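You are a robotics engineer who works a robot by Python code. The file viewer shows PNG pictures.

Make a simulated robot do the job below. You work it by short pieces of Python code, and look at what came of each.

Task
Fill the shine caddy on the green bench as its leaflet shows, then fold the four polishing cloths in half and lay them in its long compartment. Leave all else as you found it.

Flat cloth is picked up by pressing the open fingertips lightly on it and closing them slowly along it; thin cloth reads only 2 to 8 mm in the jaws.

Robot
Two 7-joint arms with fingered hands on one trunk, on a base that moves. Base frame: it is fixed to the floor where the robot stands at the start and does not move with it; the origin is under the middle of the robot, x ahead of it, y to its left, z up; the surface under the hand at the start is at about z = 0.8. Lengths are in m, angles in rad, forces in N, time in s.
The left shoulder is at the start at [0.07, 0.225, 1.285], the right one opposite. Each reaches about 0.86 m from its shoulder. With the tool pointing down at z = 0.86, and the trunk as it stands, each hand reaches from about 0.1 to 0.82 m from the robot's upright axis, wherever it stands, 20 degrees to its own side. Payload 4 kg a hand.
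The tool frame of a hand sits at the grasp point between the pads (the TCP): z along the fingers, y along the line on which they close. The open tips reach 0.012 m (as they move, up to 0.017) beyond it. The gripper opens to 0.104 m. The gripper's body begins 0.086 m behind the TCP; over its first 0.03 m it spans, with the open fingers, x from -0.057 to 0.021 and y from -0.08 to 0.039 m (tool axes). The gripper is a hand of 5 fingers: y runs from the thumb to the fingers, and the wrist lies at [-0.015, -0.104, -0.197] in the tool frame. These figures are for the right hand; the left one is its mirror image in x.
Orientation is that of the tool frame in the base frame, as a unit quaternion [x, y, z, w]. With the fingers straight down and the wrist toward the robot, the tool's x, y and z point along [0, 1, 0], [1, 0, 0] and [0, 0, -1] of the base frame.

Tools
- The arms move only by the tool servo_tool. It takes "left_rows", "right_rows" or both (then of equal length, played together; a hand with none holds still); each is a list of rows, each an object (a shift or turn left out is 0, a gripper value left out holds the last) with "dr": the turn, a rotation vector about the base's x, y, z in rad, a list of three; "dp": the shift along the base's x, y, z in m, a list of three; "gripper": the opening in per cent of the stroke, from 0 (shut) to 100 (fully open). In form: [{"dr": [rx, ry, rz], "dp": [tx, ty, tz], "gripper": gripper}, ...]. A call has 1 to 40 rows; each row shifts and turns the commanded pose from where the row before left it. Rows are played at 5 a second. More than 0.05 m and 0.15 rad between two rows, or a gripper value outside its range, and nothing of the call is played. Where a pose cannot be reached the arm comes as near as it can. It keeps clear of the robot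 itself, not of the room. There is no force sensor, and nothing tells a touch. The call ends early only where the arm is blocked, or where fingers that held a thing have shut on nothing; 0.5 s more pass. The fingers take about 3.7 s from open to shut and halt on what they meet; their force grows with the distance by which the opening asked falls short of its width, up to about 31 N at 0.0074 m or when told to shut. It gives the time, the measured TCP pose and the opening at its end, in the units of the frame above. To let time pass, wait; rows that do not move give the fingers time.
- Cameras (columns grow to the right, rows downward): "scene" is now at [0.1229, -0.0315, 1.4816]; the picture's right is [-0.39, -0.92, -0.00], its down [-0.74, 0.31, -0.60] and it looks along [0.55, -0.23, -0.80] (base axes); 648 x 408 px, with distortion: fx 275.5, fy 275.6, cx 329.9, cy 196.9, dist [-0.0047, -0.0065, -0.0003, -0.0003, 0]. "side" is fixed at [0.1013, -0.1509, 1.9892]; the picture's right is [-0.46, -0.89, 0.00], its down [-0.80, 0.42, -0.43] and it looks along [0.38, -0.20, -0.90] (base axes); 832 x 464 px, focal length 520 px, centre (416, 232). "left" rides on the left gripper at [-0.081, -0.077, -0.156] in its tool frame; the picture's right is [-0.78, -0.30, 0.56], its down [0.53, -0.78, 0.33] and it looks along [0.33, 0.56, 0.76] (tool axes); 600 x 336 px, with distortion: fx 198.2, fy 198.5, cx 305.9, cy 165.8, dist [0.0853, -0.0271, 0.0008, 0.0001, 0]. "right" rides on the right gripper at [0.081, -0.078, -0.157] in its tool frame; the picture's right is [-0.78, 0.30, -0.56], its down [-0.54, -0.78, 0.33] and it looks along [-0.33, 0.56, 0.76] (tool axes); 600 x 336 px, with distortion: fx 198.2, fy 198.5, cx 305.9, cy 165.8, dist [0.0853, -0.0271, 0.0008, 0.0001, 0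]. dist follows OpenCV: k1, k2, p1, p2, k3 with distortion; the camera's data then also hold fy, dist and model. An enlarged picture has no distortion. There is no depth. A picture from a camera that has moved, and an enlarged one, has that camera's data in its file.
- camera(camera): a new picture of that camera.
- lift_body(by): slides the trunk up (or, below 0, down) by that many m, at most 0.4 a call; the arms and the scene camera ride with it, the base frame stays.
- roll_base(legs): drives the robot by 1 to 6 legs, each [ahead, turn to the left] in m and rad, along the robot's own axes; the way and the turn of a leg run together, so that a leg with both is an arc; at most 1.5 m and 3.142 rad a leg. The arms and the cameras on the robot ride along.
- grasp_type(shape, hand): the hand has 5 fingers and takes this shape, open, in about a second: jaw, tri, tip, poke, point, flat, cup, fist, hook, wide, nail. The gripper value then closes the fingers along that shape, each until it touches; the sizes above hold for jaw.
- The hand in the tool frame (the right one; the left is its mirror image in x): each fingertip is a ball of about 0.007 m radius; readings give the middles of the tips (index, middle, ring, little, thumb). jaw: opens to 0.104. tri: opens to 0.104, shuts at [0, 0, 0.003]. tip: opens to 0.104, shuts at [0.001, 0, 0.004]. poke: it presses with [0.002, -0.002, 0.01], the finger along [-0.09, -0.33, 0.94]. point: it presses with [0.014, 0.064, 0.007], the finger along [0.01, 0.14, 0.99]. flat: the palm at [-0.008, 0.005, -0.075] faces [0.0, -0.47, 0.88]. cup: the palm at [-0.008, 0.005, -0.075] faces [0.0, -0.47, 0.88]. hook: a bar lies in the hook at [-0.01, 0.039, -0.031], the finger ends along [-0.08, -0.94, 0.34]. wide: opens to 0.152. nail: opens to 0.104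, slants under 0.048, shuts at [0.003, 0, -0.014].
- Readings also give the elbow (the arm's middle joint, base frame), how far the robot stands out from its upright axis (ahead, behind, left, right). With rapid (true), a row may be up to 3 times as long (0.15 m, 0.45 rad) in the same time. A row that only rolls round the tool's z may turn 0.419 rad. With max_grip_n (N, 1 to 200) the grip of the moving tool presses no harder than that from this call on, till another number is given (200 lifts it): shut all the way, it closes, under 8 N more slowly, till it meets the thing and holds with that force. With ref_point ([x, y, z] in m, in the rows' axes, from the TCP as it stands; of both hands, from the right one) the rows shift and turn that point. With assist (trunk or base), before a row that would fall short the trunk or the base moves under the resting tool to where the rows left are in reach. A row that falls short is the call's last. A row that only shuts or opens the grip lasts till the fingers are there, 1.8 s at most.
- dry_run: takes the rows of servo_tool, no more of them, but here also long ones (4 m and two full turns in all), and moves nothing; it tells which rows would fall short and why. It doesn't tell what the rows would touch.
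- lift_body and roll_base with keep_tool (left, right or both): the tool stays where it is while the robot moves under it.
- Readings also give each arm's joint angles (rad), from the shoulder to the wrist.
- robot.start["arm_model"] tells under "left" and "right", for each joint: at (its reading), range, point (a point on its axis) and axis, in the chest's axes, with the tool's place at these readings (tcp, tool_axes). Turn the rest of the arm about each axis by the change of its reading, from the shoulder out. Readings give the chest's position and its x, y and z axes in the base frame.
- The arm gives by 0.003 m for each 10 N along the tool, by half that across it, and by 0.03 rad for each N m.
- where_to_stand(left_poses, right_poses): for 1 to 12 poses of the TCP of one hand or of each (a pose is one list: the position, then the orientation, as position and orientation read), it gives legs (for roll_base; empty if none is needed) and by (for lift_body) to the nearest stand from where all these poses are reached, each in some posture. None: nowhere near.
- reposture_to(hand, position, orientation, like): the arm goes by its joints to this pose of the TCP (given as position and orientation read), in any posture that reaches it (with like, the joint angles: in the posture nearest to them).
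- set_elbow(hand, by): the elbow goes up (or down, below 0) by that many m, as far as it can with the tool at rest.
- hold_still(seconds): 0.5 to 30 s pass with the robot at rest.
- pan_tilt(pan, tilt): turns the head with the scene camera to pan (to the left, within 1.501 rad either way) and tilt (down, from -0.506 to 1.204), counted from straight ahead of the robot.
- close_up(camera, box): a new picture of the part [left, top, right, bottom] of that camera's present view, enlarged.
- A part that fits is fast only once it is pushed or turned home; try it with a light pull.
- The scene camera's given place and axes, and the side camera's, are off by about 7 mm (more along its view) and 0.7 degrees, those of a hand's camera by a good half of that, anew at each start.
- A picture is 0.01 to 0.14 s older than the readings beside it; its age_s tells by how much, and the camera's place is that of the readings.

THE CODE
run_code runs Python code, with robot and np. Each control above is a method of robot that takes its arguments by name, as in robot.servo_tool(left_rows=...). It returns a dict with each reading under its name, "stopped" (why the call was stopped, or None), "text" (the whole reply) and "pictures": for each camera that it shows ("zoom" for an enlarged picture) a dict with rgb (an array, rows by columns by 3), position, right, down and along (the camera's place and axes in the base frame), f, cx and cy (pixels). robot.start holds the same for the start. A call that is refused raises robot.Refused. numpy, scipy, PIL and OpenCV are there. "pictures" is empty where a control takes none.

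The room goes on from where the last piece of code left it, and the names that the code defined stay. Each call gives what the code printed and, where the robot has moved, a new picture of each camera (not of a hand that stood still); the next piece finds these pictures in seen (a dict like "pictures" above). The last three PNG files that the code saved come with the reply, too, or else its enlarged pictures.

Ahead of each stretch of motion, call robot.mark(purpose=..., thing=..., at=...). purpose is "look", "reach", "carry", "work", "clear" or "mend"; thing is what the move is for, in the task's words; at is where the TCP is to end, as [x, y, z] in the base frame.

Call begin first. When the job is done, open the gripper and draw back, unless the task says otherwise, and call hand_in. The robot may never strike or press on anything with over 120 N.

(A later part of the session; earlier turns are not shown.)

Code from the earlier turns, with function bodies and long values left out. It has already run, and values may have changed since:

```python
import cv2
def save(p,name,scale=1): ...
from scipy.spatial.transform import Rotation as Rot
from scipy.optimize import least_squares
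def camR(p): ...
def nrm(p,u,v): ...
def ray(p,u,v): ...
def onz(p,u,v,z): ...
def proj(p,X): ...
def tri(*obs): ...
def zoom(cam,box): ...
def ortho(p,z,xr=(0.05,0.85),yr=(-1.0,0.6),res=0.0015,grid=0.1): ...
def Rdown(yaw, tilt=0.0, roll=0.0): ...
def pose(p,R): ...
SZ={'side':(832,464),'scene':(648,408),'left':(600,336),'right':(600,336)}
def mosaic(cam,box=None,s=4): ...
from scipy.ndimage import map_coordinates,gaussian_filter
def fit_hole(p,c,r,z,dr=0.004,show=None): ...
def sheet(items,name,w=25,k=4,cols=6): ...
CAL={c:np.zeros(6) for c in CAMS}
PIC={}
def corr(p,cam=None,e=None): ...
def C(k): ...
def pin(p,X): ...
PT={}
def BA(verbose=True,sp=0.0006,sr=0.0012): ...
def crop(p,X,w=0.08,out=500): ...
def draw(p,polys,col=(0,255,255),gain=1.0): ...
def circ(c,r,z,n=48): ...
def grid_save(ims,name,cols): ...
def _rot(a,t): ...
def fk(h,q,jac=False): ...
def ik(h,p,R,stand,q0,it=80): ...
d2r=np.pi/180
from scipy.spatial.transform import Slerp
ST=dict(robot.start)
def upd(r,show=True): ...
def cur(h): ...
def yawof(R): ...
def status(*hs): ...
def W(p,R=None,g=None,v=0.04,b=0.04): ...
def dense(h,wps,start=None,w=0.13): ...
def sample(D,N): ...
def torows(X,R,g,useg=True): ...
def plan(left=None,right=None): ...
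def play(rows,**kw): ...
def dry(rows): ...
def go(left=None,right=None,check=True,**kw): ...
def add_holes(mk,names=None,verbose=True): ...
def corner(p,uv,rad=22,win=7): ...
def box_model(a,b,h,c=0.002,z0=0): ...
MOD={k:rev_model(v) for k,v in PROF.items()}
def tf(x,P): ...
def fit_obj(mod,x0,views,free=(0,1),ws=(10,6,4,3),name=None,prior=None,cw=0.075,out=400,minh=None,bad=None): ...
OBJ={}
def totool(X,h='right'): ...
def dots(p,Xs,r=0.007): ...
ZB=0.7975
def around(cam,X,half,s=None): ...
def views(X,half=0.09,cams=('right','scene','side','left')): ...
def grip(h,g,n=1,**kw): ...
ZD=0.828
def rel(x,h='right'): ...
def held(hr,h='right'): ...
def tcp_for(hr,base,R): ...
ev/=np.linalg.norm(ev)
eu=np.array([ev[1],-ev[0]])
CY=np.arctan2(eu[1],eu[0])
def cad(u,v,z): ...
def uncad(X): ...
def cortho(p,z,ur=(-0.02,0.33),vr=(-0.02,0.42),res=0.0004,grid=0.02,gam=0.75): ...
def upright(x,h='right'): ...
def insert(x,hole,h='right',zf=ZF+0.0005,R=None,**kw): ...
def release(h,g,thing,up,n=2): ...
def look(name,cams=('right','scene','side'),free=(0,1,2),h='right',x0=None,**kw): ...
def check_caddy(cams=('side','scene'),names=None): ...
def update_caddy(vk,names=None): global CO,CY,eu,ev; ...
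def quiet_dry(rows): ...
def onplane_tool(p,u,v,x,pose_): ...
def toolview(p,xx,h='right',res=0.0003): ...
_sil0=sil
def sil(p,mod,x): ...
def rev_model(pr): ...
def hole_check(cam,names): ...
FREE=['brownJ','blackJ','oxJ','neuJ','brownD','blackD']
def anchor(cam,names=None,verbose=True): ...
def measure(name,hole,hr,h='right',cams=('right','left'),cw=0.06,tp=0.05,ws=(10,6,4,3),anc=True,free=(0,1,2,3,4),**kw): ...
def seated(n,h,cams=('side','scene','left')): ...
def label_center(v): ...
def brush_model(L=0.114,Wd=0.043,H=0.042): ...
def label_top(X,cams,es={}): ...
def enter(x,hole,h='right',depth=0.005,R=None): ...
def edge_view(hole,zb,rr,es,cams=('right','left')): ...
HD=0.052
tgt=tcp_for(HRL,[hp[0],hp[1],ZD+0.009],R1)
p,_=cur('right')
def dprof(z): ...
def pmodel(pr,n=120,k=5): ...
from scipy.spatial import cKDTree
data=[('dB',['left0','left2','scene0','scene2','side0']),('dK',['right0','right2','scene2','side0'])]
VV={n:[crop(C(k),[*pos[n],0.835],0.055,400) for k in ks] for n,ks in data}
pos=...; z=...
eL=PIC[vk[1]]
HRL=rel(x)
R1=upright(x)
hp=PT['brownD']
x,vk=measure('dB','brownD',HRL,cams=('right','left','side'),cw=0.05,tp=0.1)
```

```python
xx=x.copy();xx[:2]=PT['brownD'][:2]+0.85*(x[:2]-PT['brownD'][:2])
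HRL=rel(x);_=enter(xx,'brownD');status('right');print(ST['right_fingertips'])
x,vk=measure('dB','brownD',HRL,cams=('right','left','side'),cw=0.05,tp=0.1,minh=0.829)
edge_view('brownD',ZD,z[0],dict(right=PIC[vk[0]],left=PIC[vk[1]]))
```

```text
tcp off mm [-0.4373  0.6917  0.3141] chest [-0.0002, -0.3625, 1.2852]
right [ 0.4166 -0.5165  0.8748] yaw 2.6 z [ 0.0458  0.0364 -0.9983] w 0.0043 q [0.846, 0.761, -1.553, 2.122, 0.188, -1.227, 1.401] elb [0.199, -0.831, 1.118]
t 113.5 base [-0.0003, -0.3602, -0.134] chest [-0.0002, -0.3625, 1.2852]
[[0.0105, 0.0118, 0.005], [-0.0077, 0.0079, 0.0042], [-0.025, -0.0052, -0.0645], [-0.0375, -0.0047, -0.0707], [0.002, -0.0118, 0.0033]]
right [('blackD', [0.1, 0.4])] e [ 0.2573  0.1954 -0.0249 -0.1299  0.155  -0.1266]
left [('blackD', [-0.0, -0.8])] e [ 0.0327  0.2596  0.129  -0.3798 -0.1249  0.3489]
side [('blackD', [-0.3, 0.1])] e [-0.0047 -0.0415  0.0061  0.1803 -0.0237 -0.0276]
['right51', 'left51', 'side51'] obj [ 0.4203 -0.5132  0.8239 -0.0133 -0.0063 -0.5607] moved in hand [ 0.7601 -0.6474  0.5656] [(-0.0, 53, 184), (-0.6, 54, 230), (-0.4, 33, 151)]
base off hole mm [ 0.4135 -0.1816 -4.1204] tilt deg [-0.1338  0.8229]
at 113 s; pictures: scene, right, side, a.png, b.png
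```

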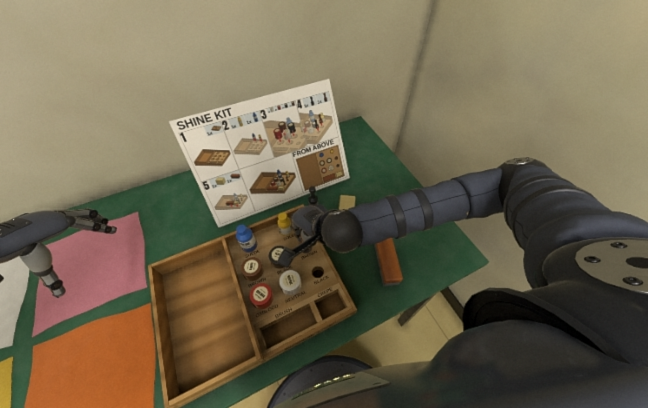

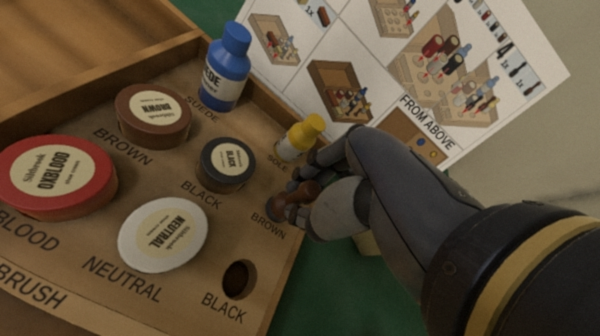

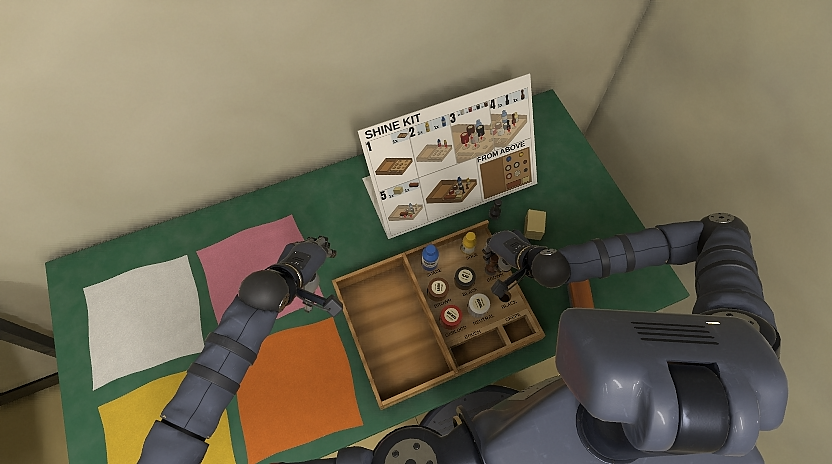

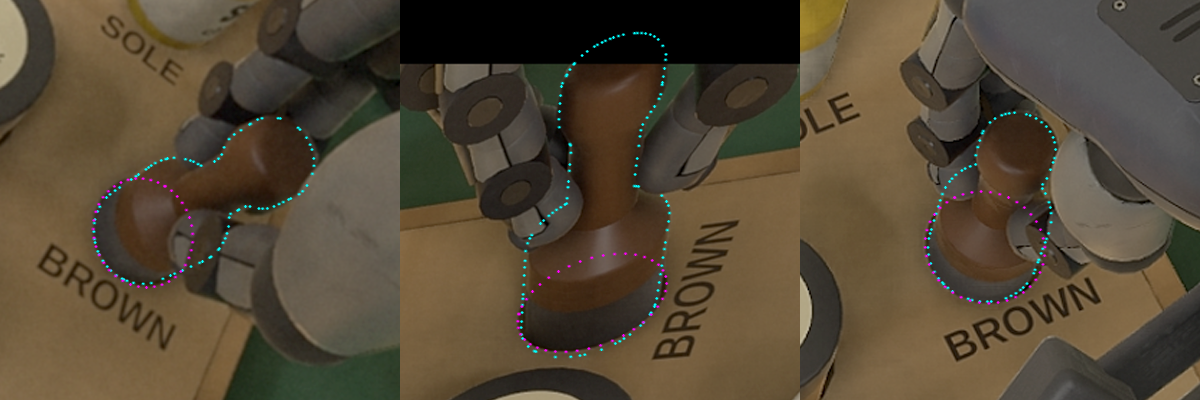

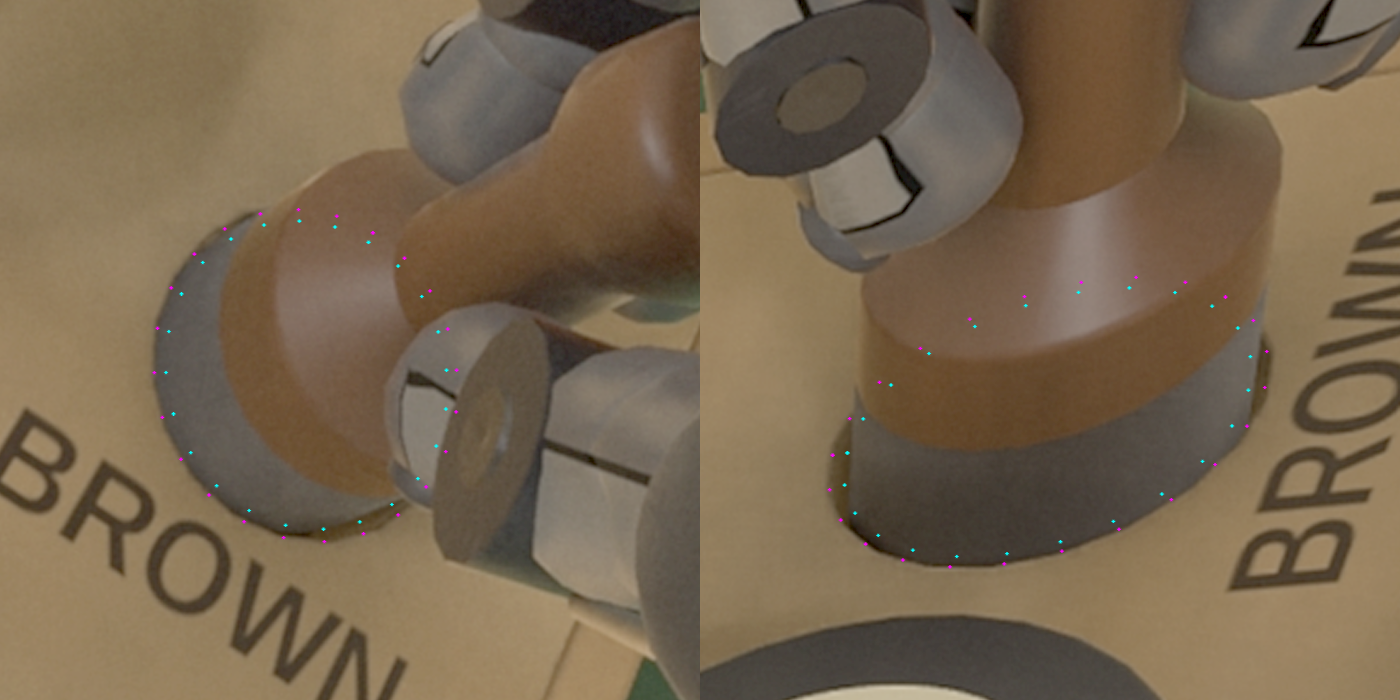

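```python
p,R=cur('right');tg=p+[0,0,-0.0172]
r=go(right=[W(tg,v=0.006)]);print((cur('right')[0]-tg)*1000,ST['chest position'])
assert np.abs(cur('right')[0]-tg).max()<0.0017
p,Rp=cur('right')
release('right',34,'brown dauber',0.93);print(ST['right_gripper_width'],cur('right')[0]-p)
FREE.remove('brownD')
c=OBJ['dK'];RD=Rdown(0)
robot.mark(purpose='reach',thing='black dauber',at=[float(c[0]),float(c[1]),ZB+HD])
r=go(right=[W([p[0]+0.002,p[1],0.935],v=0.02,b=0.02),W([0.47,-0.585,0.94],b=0.05),W([c[0],c[1],0.925],RD,g=38,b=0.025),W([c[0],c[1],ZB+HD],v=0.02)])
status('right')
x=look('dK',free=(0,1),cams=('right','scene','side'),cw=0.055)
seated('dB','brownD',('scene','left','side'))
```

```text
[ 0.5 -0.1 -0.1] [-0.0002, -0.3625, 1.2852]
0.0343 [0.     0.0001 0.0003]
right [ 0.5517 -0.6053  0.849 ] yaw 0.0 z [-0.0028  0.0028 -1.    ] w 0.0372 q [0.99, 0.71, -1.494, 1.606, 0.529, -0.899, 1.089] elb [0.231, -0.823, 1.141]
t 119.4 base [-0.0003, -0.3602, -0.134] chest [-0.0002, -0.3626, 1.2844]
dK [ 0.5524 -0.6056  0.7975  0.      0.      0.    ] [(-0.0, 37, 170), (0.2, 68, 163), (-0.4, 36, 160)] in tool [-0.4654  0.7982 51.4968]
seated dB z 0.8062 off [-0.2212 -0.0629] tilt [-0.7804 -0.0503] [(0.3, 55, 113), (-0.4, 59, 162), (0.2, 44, 99)]
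at 119 s; pictures: scene, right, side, a.png, b.png
```

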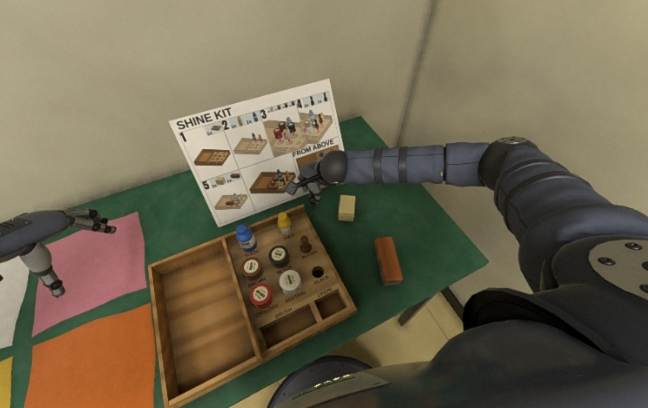

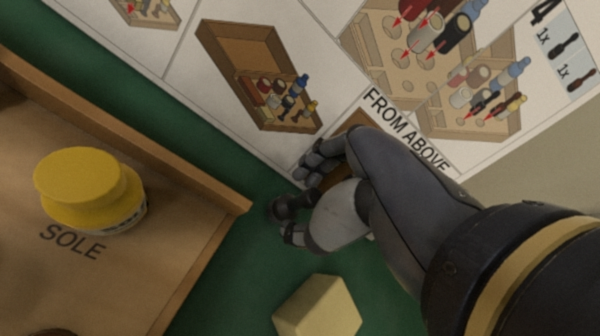

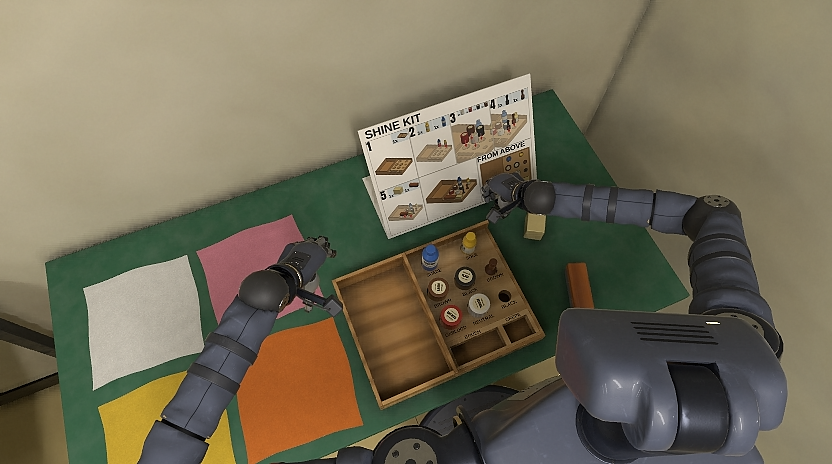

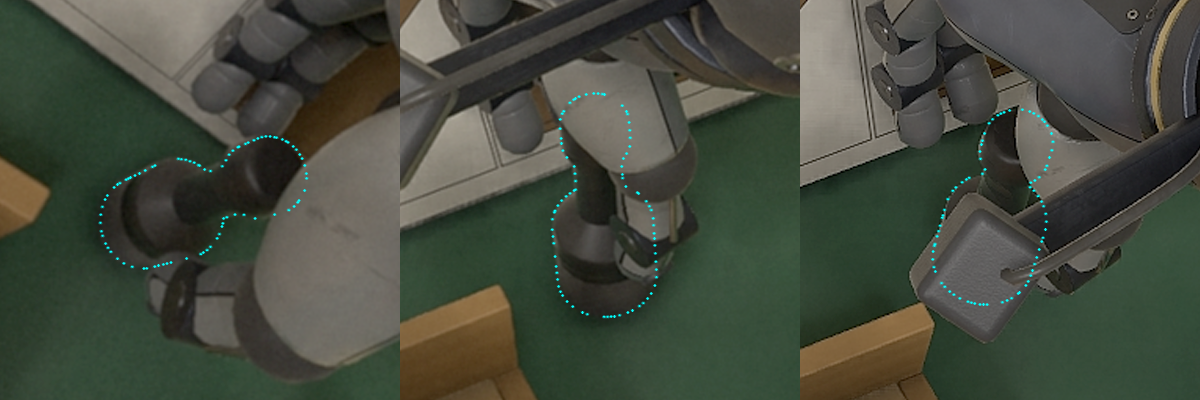

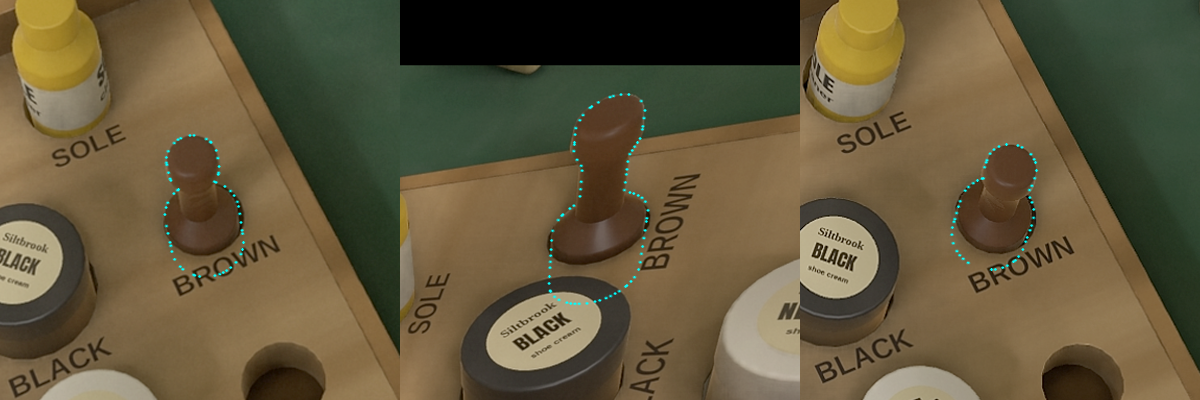

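```python
OBJ['dK']=x
r=grip('right',0,max_grip_n=6);print(ST['right_gripper_width'],ST['right_fingertips'])
x=look('dK',free=(0,1,3,4),cams=('right','scene','side'),cw=0.055,ws=(14,10,6,4,3))
assert ST['right_fingertips'][4][1]<-0.010 and np.abs(x[3:5]).max()<0.15
HRL=rel(x);hp=PT['blackD']
R1=Rot.from_euler('z',3*d2r)*upright(x)
tgt=tcp_for(HRL,[hp[0],hp[1],ZD+0.006],R1);p,_=cur('right')
robot.mark(purpose='carry',thing='black dauber',at=[float(tgt[0]),float(tgt[1]),0.858])
r=go(right=[W([p[0],p[1],0.925],v=0.03,b=0.03),W([0.36,-0.60,0.93],R1,b=0.07),W([tgt[0],tgt[1],0.92],b=0.02),W(tgt,v=0.012)])
status('right');print(ST['right_fingertips'])
x,vk=measure('dK','blackD',HRL,cams=('right','left','side'),cw=0.05,ws=(16,12,8,6,4,3),tp=0.1,anc=False)
edge_view('blackD',x[2],z[0],dict(left=eL))
```

```text
0.0084 [[0.0087, 0.0076, 0.0041], [-0.0084, 0.0109, 0.0039], [-0.0258, -0.0069, -0.0596], [-0.0359, -0.0076, -0.0664], [-0.0004, -0.0124, 0.0022]]
dK [ 0.554  -0.6047  0.7975  0.0296  0.0277  0.    ] [(-0.3, 47, 170), (0.2, 77, 168), (0.5, 47, 158)] in tool [ 0.423   2.4136 51.8948]
right [ 0.3445 -0.5069  0.8854] yaw 3.2 z [ 0.0304 -0.026  -0.9992] w 0.0072 q [0.789, 0.756, -1.63, 2.32, 0.077, -1.464, 1.449] elb [0.189, -0.829, 1.105]
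t 124.7 base [-0.0003, -0.3602, -0.134] chest [-0.0003, -0.3626, 1.285]
[[0.0087, 0.0076, 0.0041], [-0.0084, 0.0109, 0.0039], [-0.0254, -0.0049, -0.0655], [-0.0374, -0.0054, -0.0699], [-0.0004, -0.0124, 0.0022]]
['right55', 'left55', 'side55'] obj [ 0.3473 -0.5068  0.8352 -0.009  -0.011   0.0552] moved in hand [-1.167   0.8601  1.5752] [(-0.3, 57, 188), (0.2, 83, 271), (0.0, 57, 142)]
base off hole mm [-0.7486  0.9306  7.1802] tilt deg [-0.6458  0.4972]
at 125 s; pictures: scene, right, side, a.png, b.png
```

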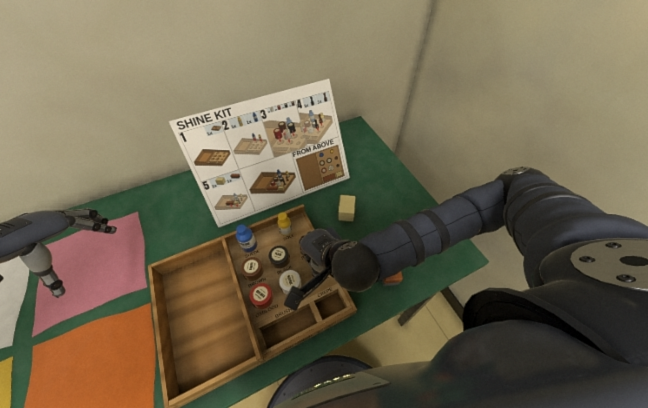

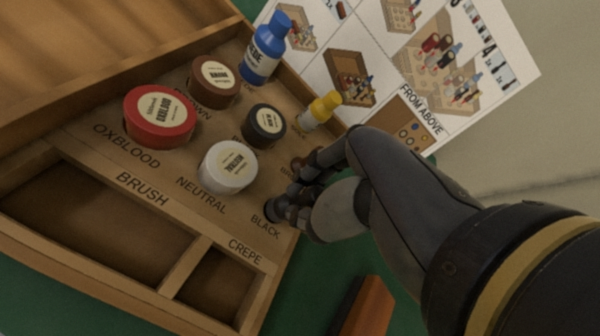

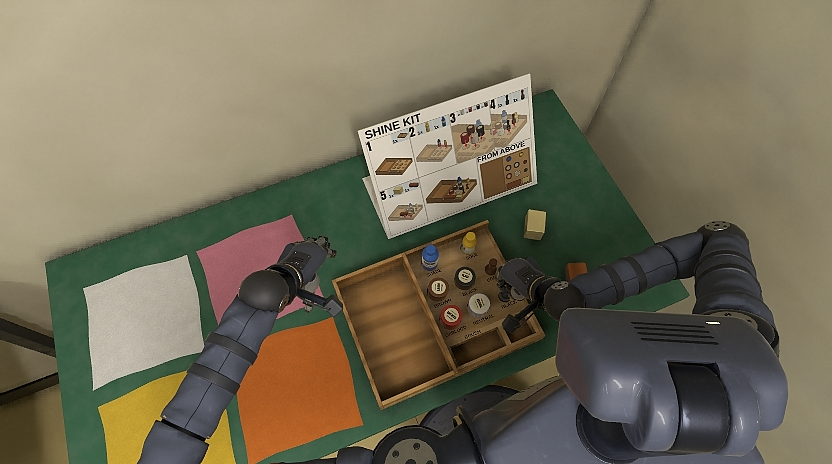

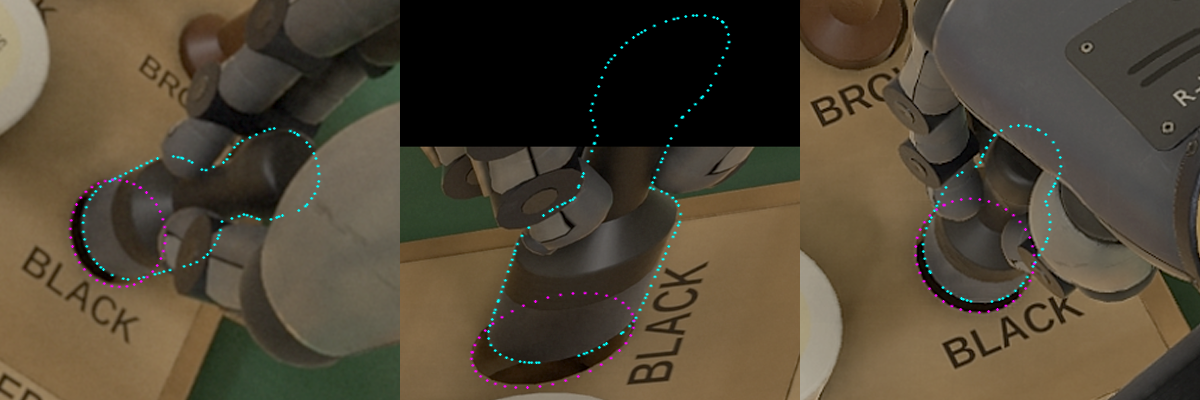

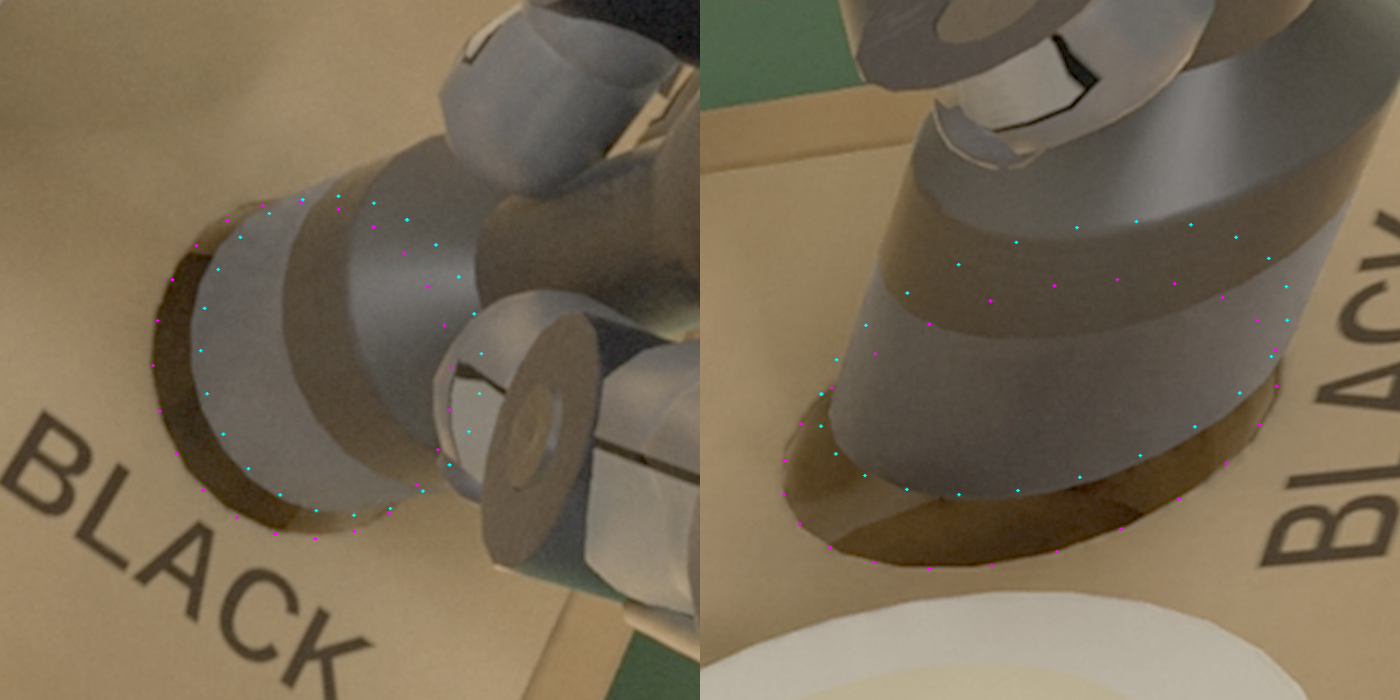

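```python
xx=x.copy();xx[:2]=PT['blackD'][:2]+[-0.0005,0.0006]
HRL=rel(x);_=enter(xx,'blackD');status('right');print(ST['right_fingertips'])
x,vk=measure('dK','blackD',HRL,cams=('right','left','side'),cw=0.05,tp=0.1,minh=0.829,anc=False)
edge_view('blackD',ZD,z[0],dict(left=eL))
```

```text
tcp off mm [ 0.     -0.2     0.2802] chest [-0.0002, -0.3625, 1.2849]
right [ 0.345  -0.5077  0.8735] yaw 3.2 z [ 0.0304 -0.026  -0.9992] w 0.0074 q [0.77, 0.756, -1.637, 2.29, 0.052, -1.435, 1.452] elb [0.185, -0.828, 1.102]
t 126.0 base [-0.0003, -0.3602, -0.134] chest [-0.0002, -0.3625, 1.2849]
[[0.0096, 0.0073, 0.0038], [-0.0077, 0.0107, 0.0046], [-0.0254, -0.0049, -0.0655], [-0.0374, -0.0054, -0.0699], [-0.0004, -0.0124, 0.0022]]
['right56', 'left56', 'side56'] obj [ 0.3488 -0.5067  0.8233  0.0011 -0.034   0.0552] moved in hand [1.0025 0.9435 0.0187] [(-0.2, 48, 186), (0.0, 40, 260), (0.2, 16, 143)]
base off hole mm [ 0.7539  1.074  -4.7011] tilt deg [-1.945  -0.1168]
at 126 s; pictures: scene, right, side, a.png, b.png
```

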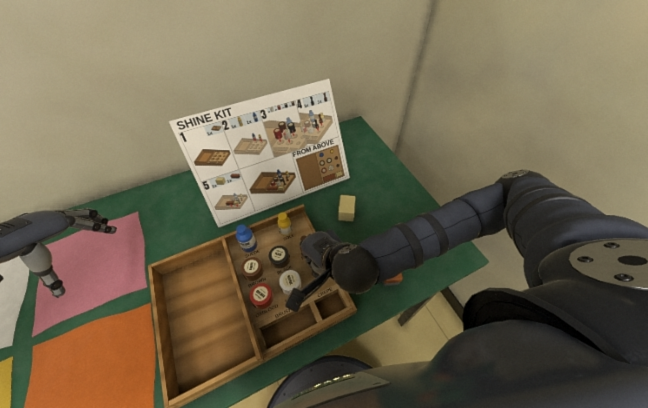

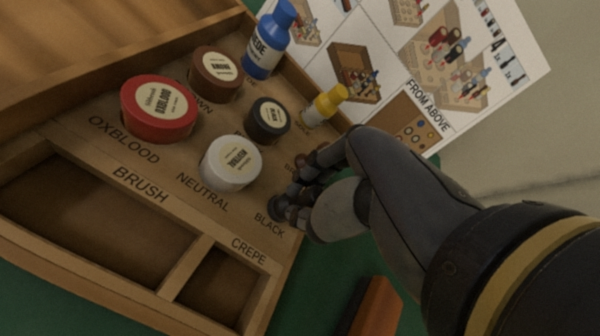

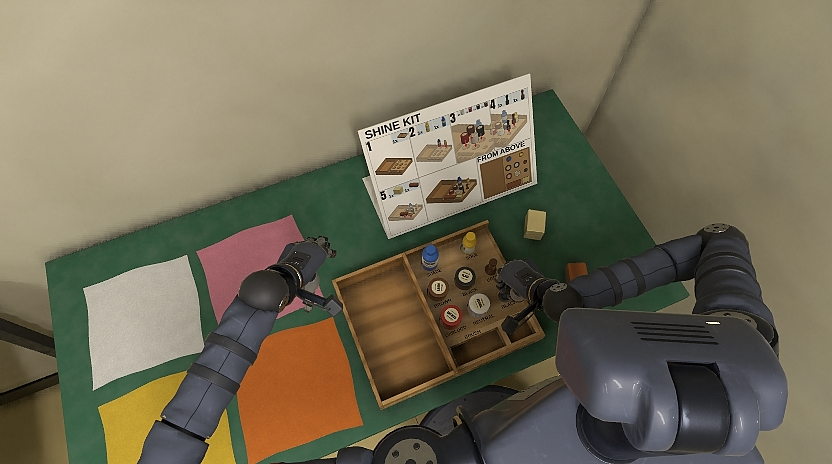

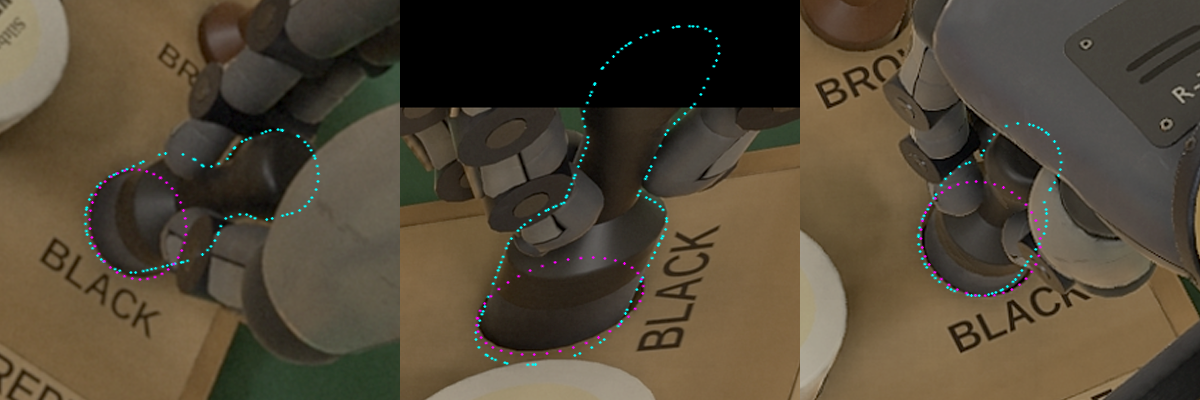

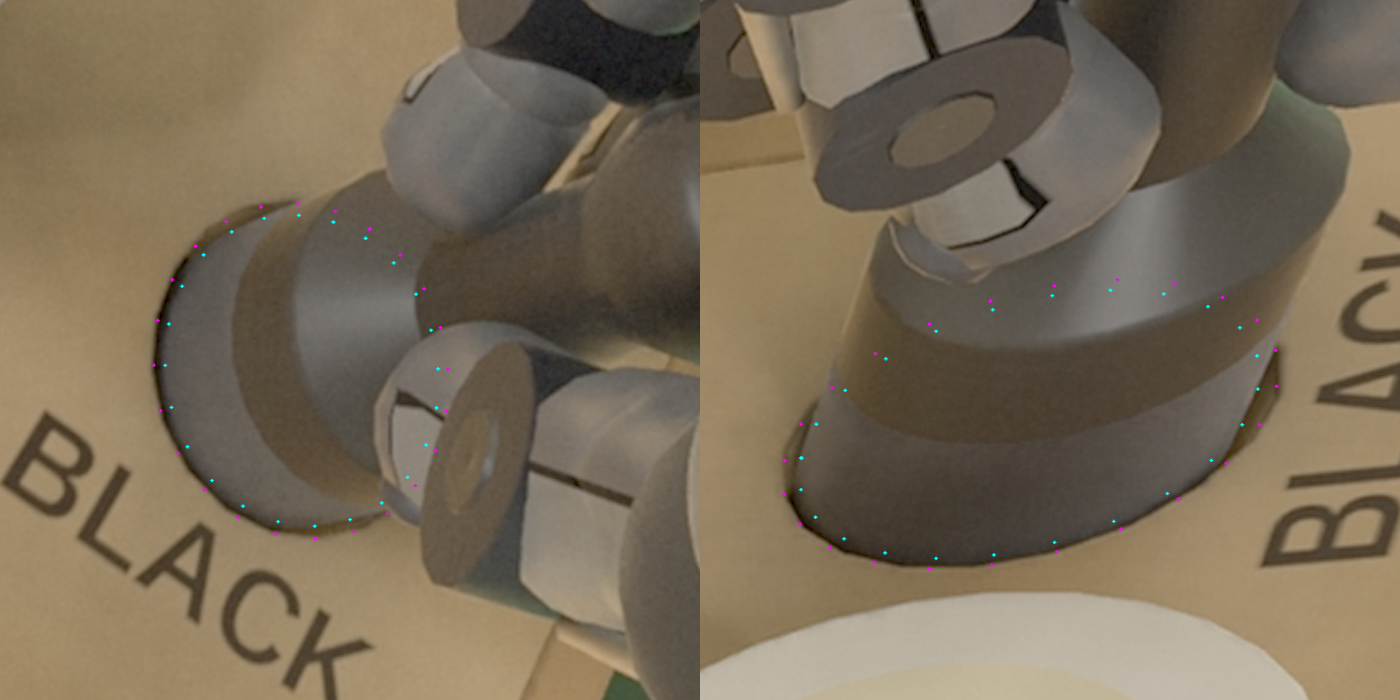

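```python
p,R=cur('right');tg=p+[0,0,-0.0168]
r=go(right=[W(tg,v=0.006)]);print((cur('right')[0]-tg)*1000,ST['chest position'])
assert np.abs(cur('right')[0]-tg).max()<0.0017
p,Rp=cur('right')
release('right',34,'black dauber',0.93);print(ST['right_gripper_width'],cur('right')[0]-p)
FREE.remove('blackD')
POCK=dict(crepeP=(0.0374,0.0476,0.046,0.0624),brushP=(0.0374,0.1498,0.046,0.1164))
def rimf(k):
    u,v,a,b=POCK[k];c=[(u-a/2,v-b/2),(u+a/2,v-b/2),(u+a/2,v+b/2),(u-a/2,v+b/2)]
    return np.array([cad(*(np.array(c[i])*(1-t)+np.array(c[(i+1)%4])*t),ZD) for i in range(4) for t in np.arange(0,1,0.1)])
RIM={k:(lambda k=k:rimf(k)) for k in POCK}
for k in POCK: PT[k]=cad(*POCK[k][:2],ZD)
c=OBJ['crepe'];RC=Rdown(c[5]);HC=0.0375
robot.mark(purpose='reach',thing='crepe block',at=[float(c[0]),float(c[1]),ZB+HC])
r=go(right=[W([p[0]+0.002,p[1],0.925],v=0.02,b=0.02),W([0.40,-0.61,0.925],Rdown(-18*d2r),g=62,b=0.05),W([c[0],c[1],0.90],RC,g=80,b=0.025),W([c[0],c[1],ZB+HC],v=0.02)])
status('right');print(ST['right_fingertips'])
x=look('crepe',free=(0,1,5),cams=('right','scene','side'),cw=0.06)
seated('dK','blackD',('scene','left','side'))
vk=views(cad(0.04,0.11,ZD),0.12,('side','scene'))
ims=[]
for k in vk:
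    im=cortho(C(k),ZD,ur=(-0.01,0.09),vr=(-0.01,0.235),res=0.0002,grid=0)
    for u,v,a,b in POCK.values():
        for X in rimf('crepeP').tolist()+rimf('brushP').tolist():
            uu,vv=uncad(X);cv2.circle(im,(int(round((0.235-vv)/0.0002)),int(round((0.09-uu)/0.0002))),1,(0,255,255),-1)
    ims.append(im)
grid_save(ims,'c.png',1)
```

```text
[-0.5  0.7 -0.2] [-0.0002, -0.3625, 1.285]
0.0346 [ 0.0002 -0.0002  0.0003]
right [ 0.4745 -0.6737  0.8343] yaw -36.8 z [-0.0054  0.0063 -1.    ] w 0.084 q [0.799, 0.82, -1.389, 1.808, 0.311, -1.342, 1.688] elb [0.182, -0.844, 1.121]
t 132.1 base [-0.0003, -0.3602, -0.134] chest [-0.0003, -0.3626, 1.2849]
[[0.0096, 0.0471, 0.0043], [-0.0094, 0.0476, 0.0043], [-0.0254, -0.007, -0.0553], [-0.0371, -0.0087, -0.0621], [-0.0003, -0.0497, 0.0029]]
crepe [ 0.475  -0.6738  0.7975  0.      0.     -0.6412] [(0.0, 101, 190), (-0.2, 72, 174), (-0.2, 74, 169)] in tool [ 0.1804  0.7332 36.7957]
seated dK z 0.8053 off [ 0.0148 -0.366 ] tilt [-0.2887 -0.2883] [(0.1, 38, 101), (-0.1, 71, 189), (0.2, 40, 101)]
at 132 s; pictures: scene, right, side, a.png, b.png, c.png
```

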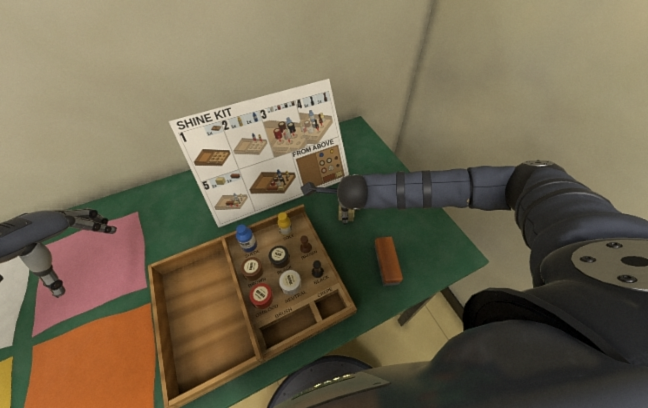

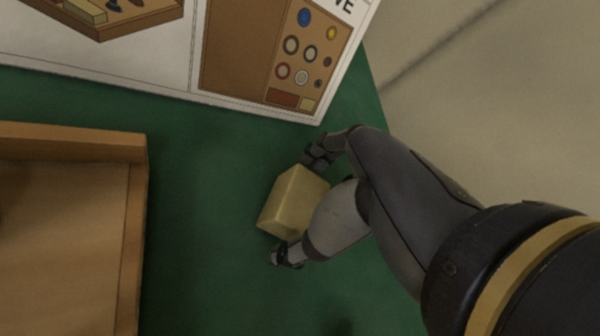

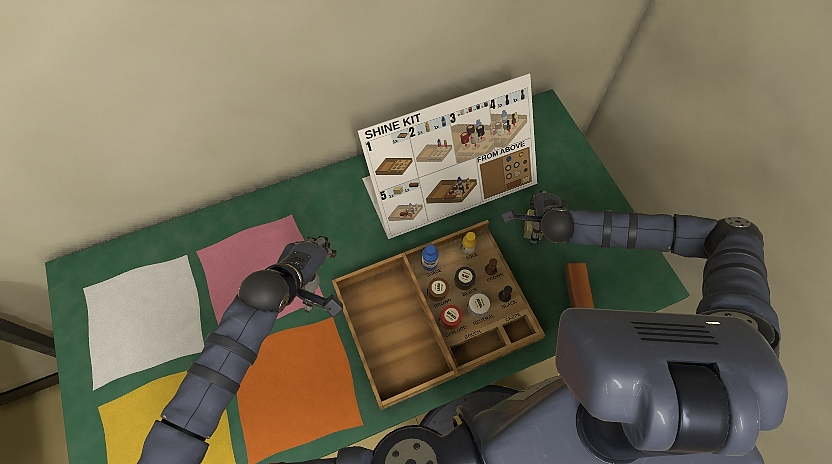

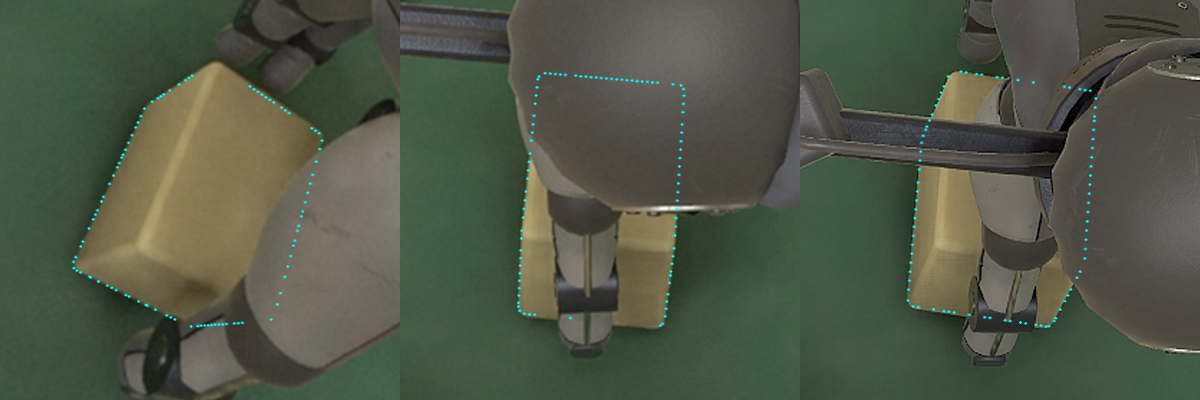

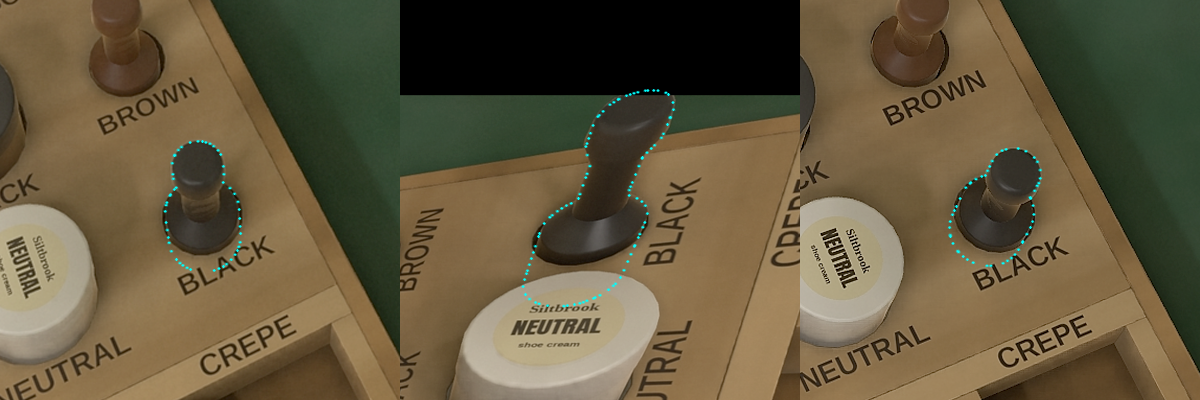

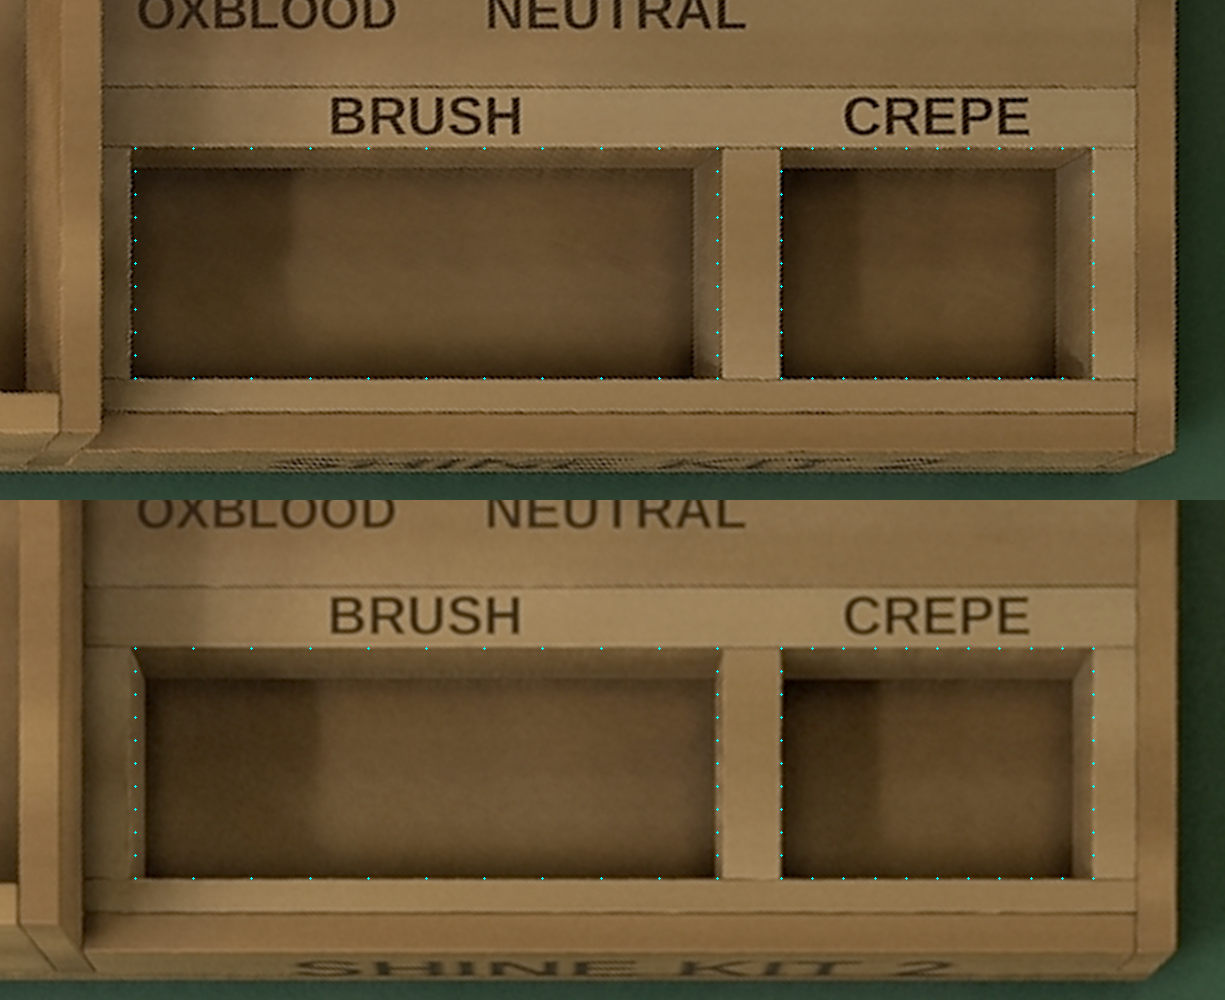

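```python
POCK['brushP']=(0.0375,0.1498,0.0464,0.118);POCK['crepeP']=(0.0375,0.0477,0.0464,0.0624)
for k in POCK: PT[k]=cad(*POCK[k][:2],ZD)
REF=C(vk[1])
TXT=dict(BRUSH=(0.0665,0.150,0.006,0.021),CREPE=(0.0665,0.0477,0.006,0.021),NEUTRAL=(0.088,0.112,0.005,0.027),OXBLOOD=(0.088,0.182,0.005,0.027),BLACK=(0.0975,0.0417,0.005,0.02))
def tpatch(p,k,m=0.0):
    u,v,a,b=TXT[k];return cortho(p,ZD,ur=(u-a-m,u+a+m),vr=(v-b-m,v+b+m),res=0.0001,grid=0).mean(2).astype(np.float32)
def anchor(cam,names=None,verbose=True):
    O=[];p0=corr(robot.camera(camera=cam)['pictures'][cam],cam);W_,H_=SZ[cam]
    for k,(u,v,a,b) in TXT.items():
        X=cad(u,v,ZD)
        if (X-p0['position'])@p0['along']<0.08: continue
        uv=proj(p0,[cad(u,v-b,ZD),cad(u,v+b,ZD)])
        if uv.min()<4 or uv[:,0].max()>W_-4 or uv[:,1].max()>H_-4: continue
        z_=around(cam,X,0.055);p=corr(z_,cam);hp_=lambda I:gaussian_filter(I,3)-gaussian_filter(I,25)
        r_=cv2.matchTemplate(hp_(tpatch(p,k,0.004)),hp_(tpatch(REF,k)),cv2.TM_CCOEFF_NORMED);j,i=np.unravel_index(r_.argmax(),r_.shape)
        if r_.max()>0.8: Xo=cad(u-(j-40)*1e-4,v-(i-40)*1e-4,ZD);O.append((z_,k,pin(p,Xo)[0],Xo,X))
    if not O: return np.zeros(6)
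    def f(e): return np.concatenate([e[:3]/0.0008,e[3:]/0.0015]+[(onz(corr(z_,cam,CAL[cam]+e),*uv,ZD)-X)[:2]/0.0002 for z_,k,uv,Xo,X in O])
    s=least_squares(f,np.zeros(6),x_scale=0.001,loss='soft_l1',f_scale=2)
    if verbose: print(cam,[(k,np.round((Xo-X)[:2]*1000,1).tolist()) for z_,k,uv,Xo,X in O])
    return s.x
OBJ['crepe']=x
r=grip('right',0,max_grip_n=8);print(ST['right_gripper_width'],ST['right_fingertips'])
x=look('crepe',free=(0,1,5),cams=('right','scene','side'),cw=0.06)
assert 0.052<ST['right_gripper_width']<0.064
HRL=rel(x);hp=PT['crepeP']
R1=Rot.from_euler('z',CY+np.pi/2-x[5])*cur('right')[1]
tgt=tcp_for(HRL,[hp[0],hp[1],ZD+0.006],R1);p,R0_=cur('right')
robot.mark(purpose='carry',thing='crepe block',at=[float(tgt[0]),float(tgt[1]),0.843])
sl=Slerp([0,1],Rot.concatenate([R0_,R1]))
rows=plan(right=[W([p[0],p[1],0.905],v=0.03,b=0.03),W([0.32,-0.615,0.915],sl(0.7),b=0.06),W([tgt[0],tgt[1],0.905],R1,b=0.015),W(tgt,v=0.012)])
print(dry(rows),len(rows['right_rows']))
```

```text
0.0533 [[0.0089, 0.0317, 0.0041], [-0.0085, 0.0321, 0.0041], [-0.0249, -0.0068, -0.0598], [-0.0358, -0.0063, -0.0662], [-0.0002, -0.0372, 0.0036]]
crepe [ 0.4736 -0.6726  0.7975  0.      0.     -0.6402] [(0.0, 69, 178), (-0.2, 98, 173), (0.0, 80, 171)] in tool [ 0.0999 -1.3045 37.3119]
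every row is in reach
right fingertips at the last pose, as now bent (base frame): [[0.261, -0.462, 0.867], [0.279, -0.463, 0.867], [0.292, -0.503, 0.931], [0.303, -0.504, 0.937], [0.265, -0.532, 0.868]] 23
at 134 s; pictures: scene, right, side, a.png
```

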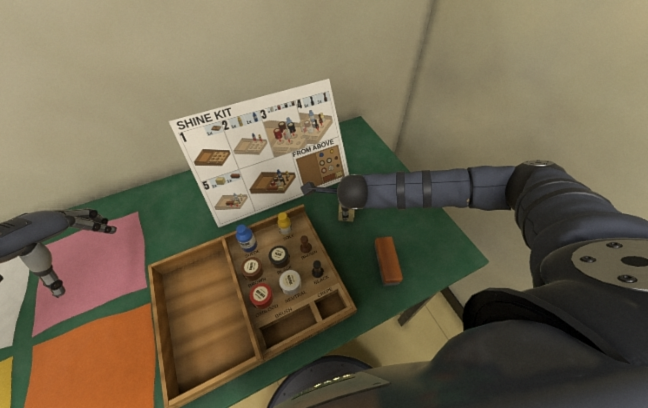

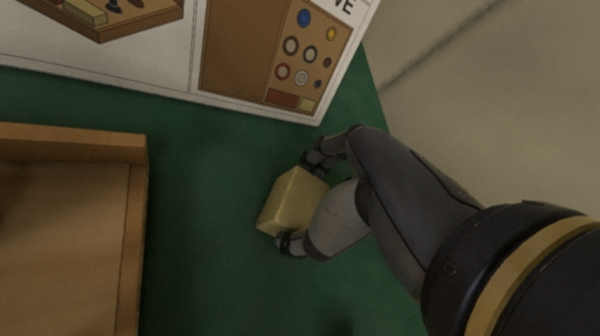

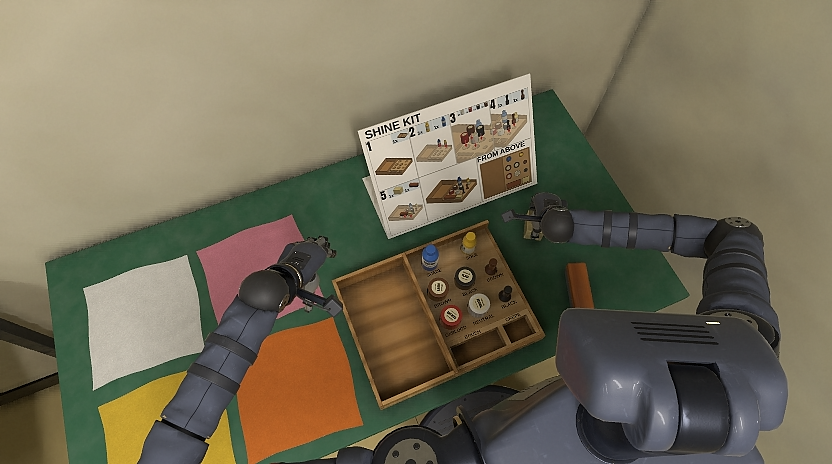

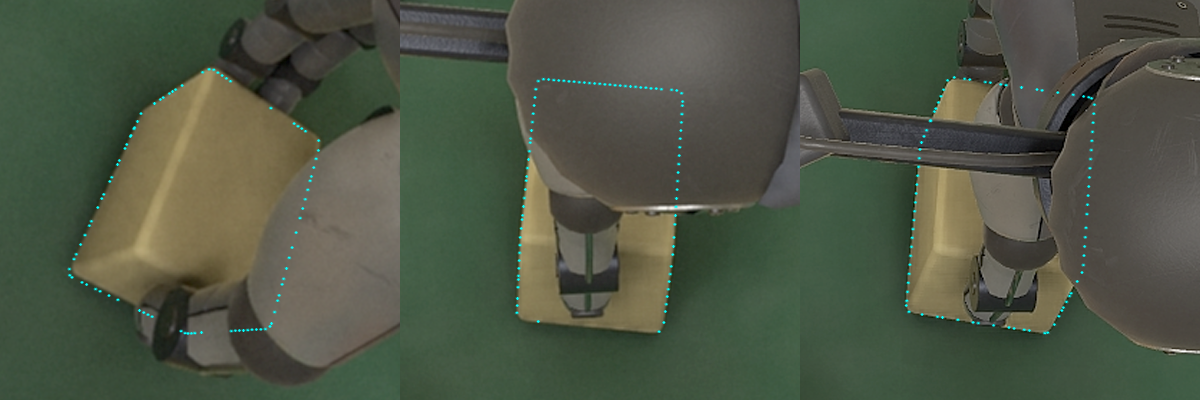

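```python
r=play(rows);status('right');print(ST['right_fingertips'])
def boxinfo(x,k):
    R=Rot.from_rotvec(x[3:]).as_matrix();yaw=np.arctan2(R[1,0],R[0,0]);e=((yaw-CY-np.pi/2)+np.pi/2)%np.pi-np.pi/2
    print('u,v off mm',(uncad(x)-POCK[k][:2])*1000,'z',round(x[2],4),'yaw err deg %.2f'%(e/d2r),'tilt u,v deg',np.array([R[:2,2]@eu,R[:2,2]@ev])/d2r);return e
x,vk=measure('crepe','crepeP',HRL,cams=('right','scene','side'),cw=0.06,free=(0,1,2,3,4,5));boxinfo(x,'crepeP')
```

```text
right [ 0.2679 -0.4942  0.8707] yaw 85.4 z [-0.0022 -0.0039 -1.    ] w 0.0528 q [1.047, 0.955, -1.826, 2.225, 1.086, -0.632, -0.323] elb [0.18, -0.874, 1.177]
t 139.0 base [-0.0003, -0.3602, -0.134] chest [-0.0001, -0.3625, 1.2844]
[[0.0089, 0.0317, 0.0041], [-0.0083, 0.032, 0.0038], [-0.025, -0.0038, -0.0645], [-0.0374, -0.0058, -0.0706], [0.0014, -0.0383, 0.0031]]
scene [('BRUSH', [-0.2, -0.2]), ('NEUTRAL', [-0.2, -0.1]), ('OXBLOOD', [-0.3, -0.2])]
side [('BRUSH', [-0.3, -0.2]), ('NEUTRAL', [-0.3, -0.2]), ('OXBLOOD', [-0.3, -0.2])]
['right61', 'scene61', 'side61'] obj [ 0.2676 -0.4947  0.8336  0.0396  0.0301  1.4987] moved in hand [-0.0071  0.9629  0.1815] [(0.1, 93, 179), (-0.3, 29, 166), (0.2, 36, 174)]
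base off hole mm [0.1959 1.2706 5.5755] tilt deg [ 2.5513 -0.4449]
u,v off mm [0.1039 1.2815] z 0.8336 yaw err deg 0.01 tilt u,v deg [ 2.5767 -0.2601]
at 139 s; pictures: scene, right, side, a.png
```

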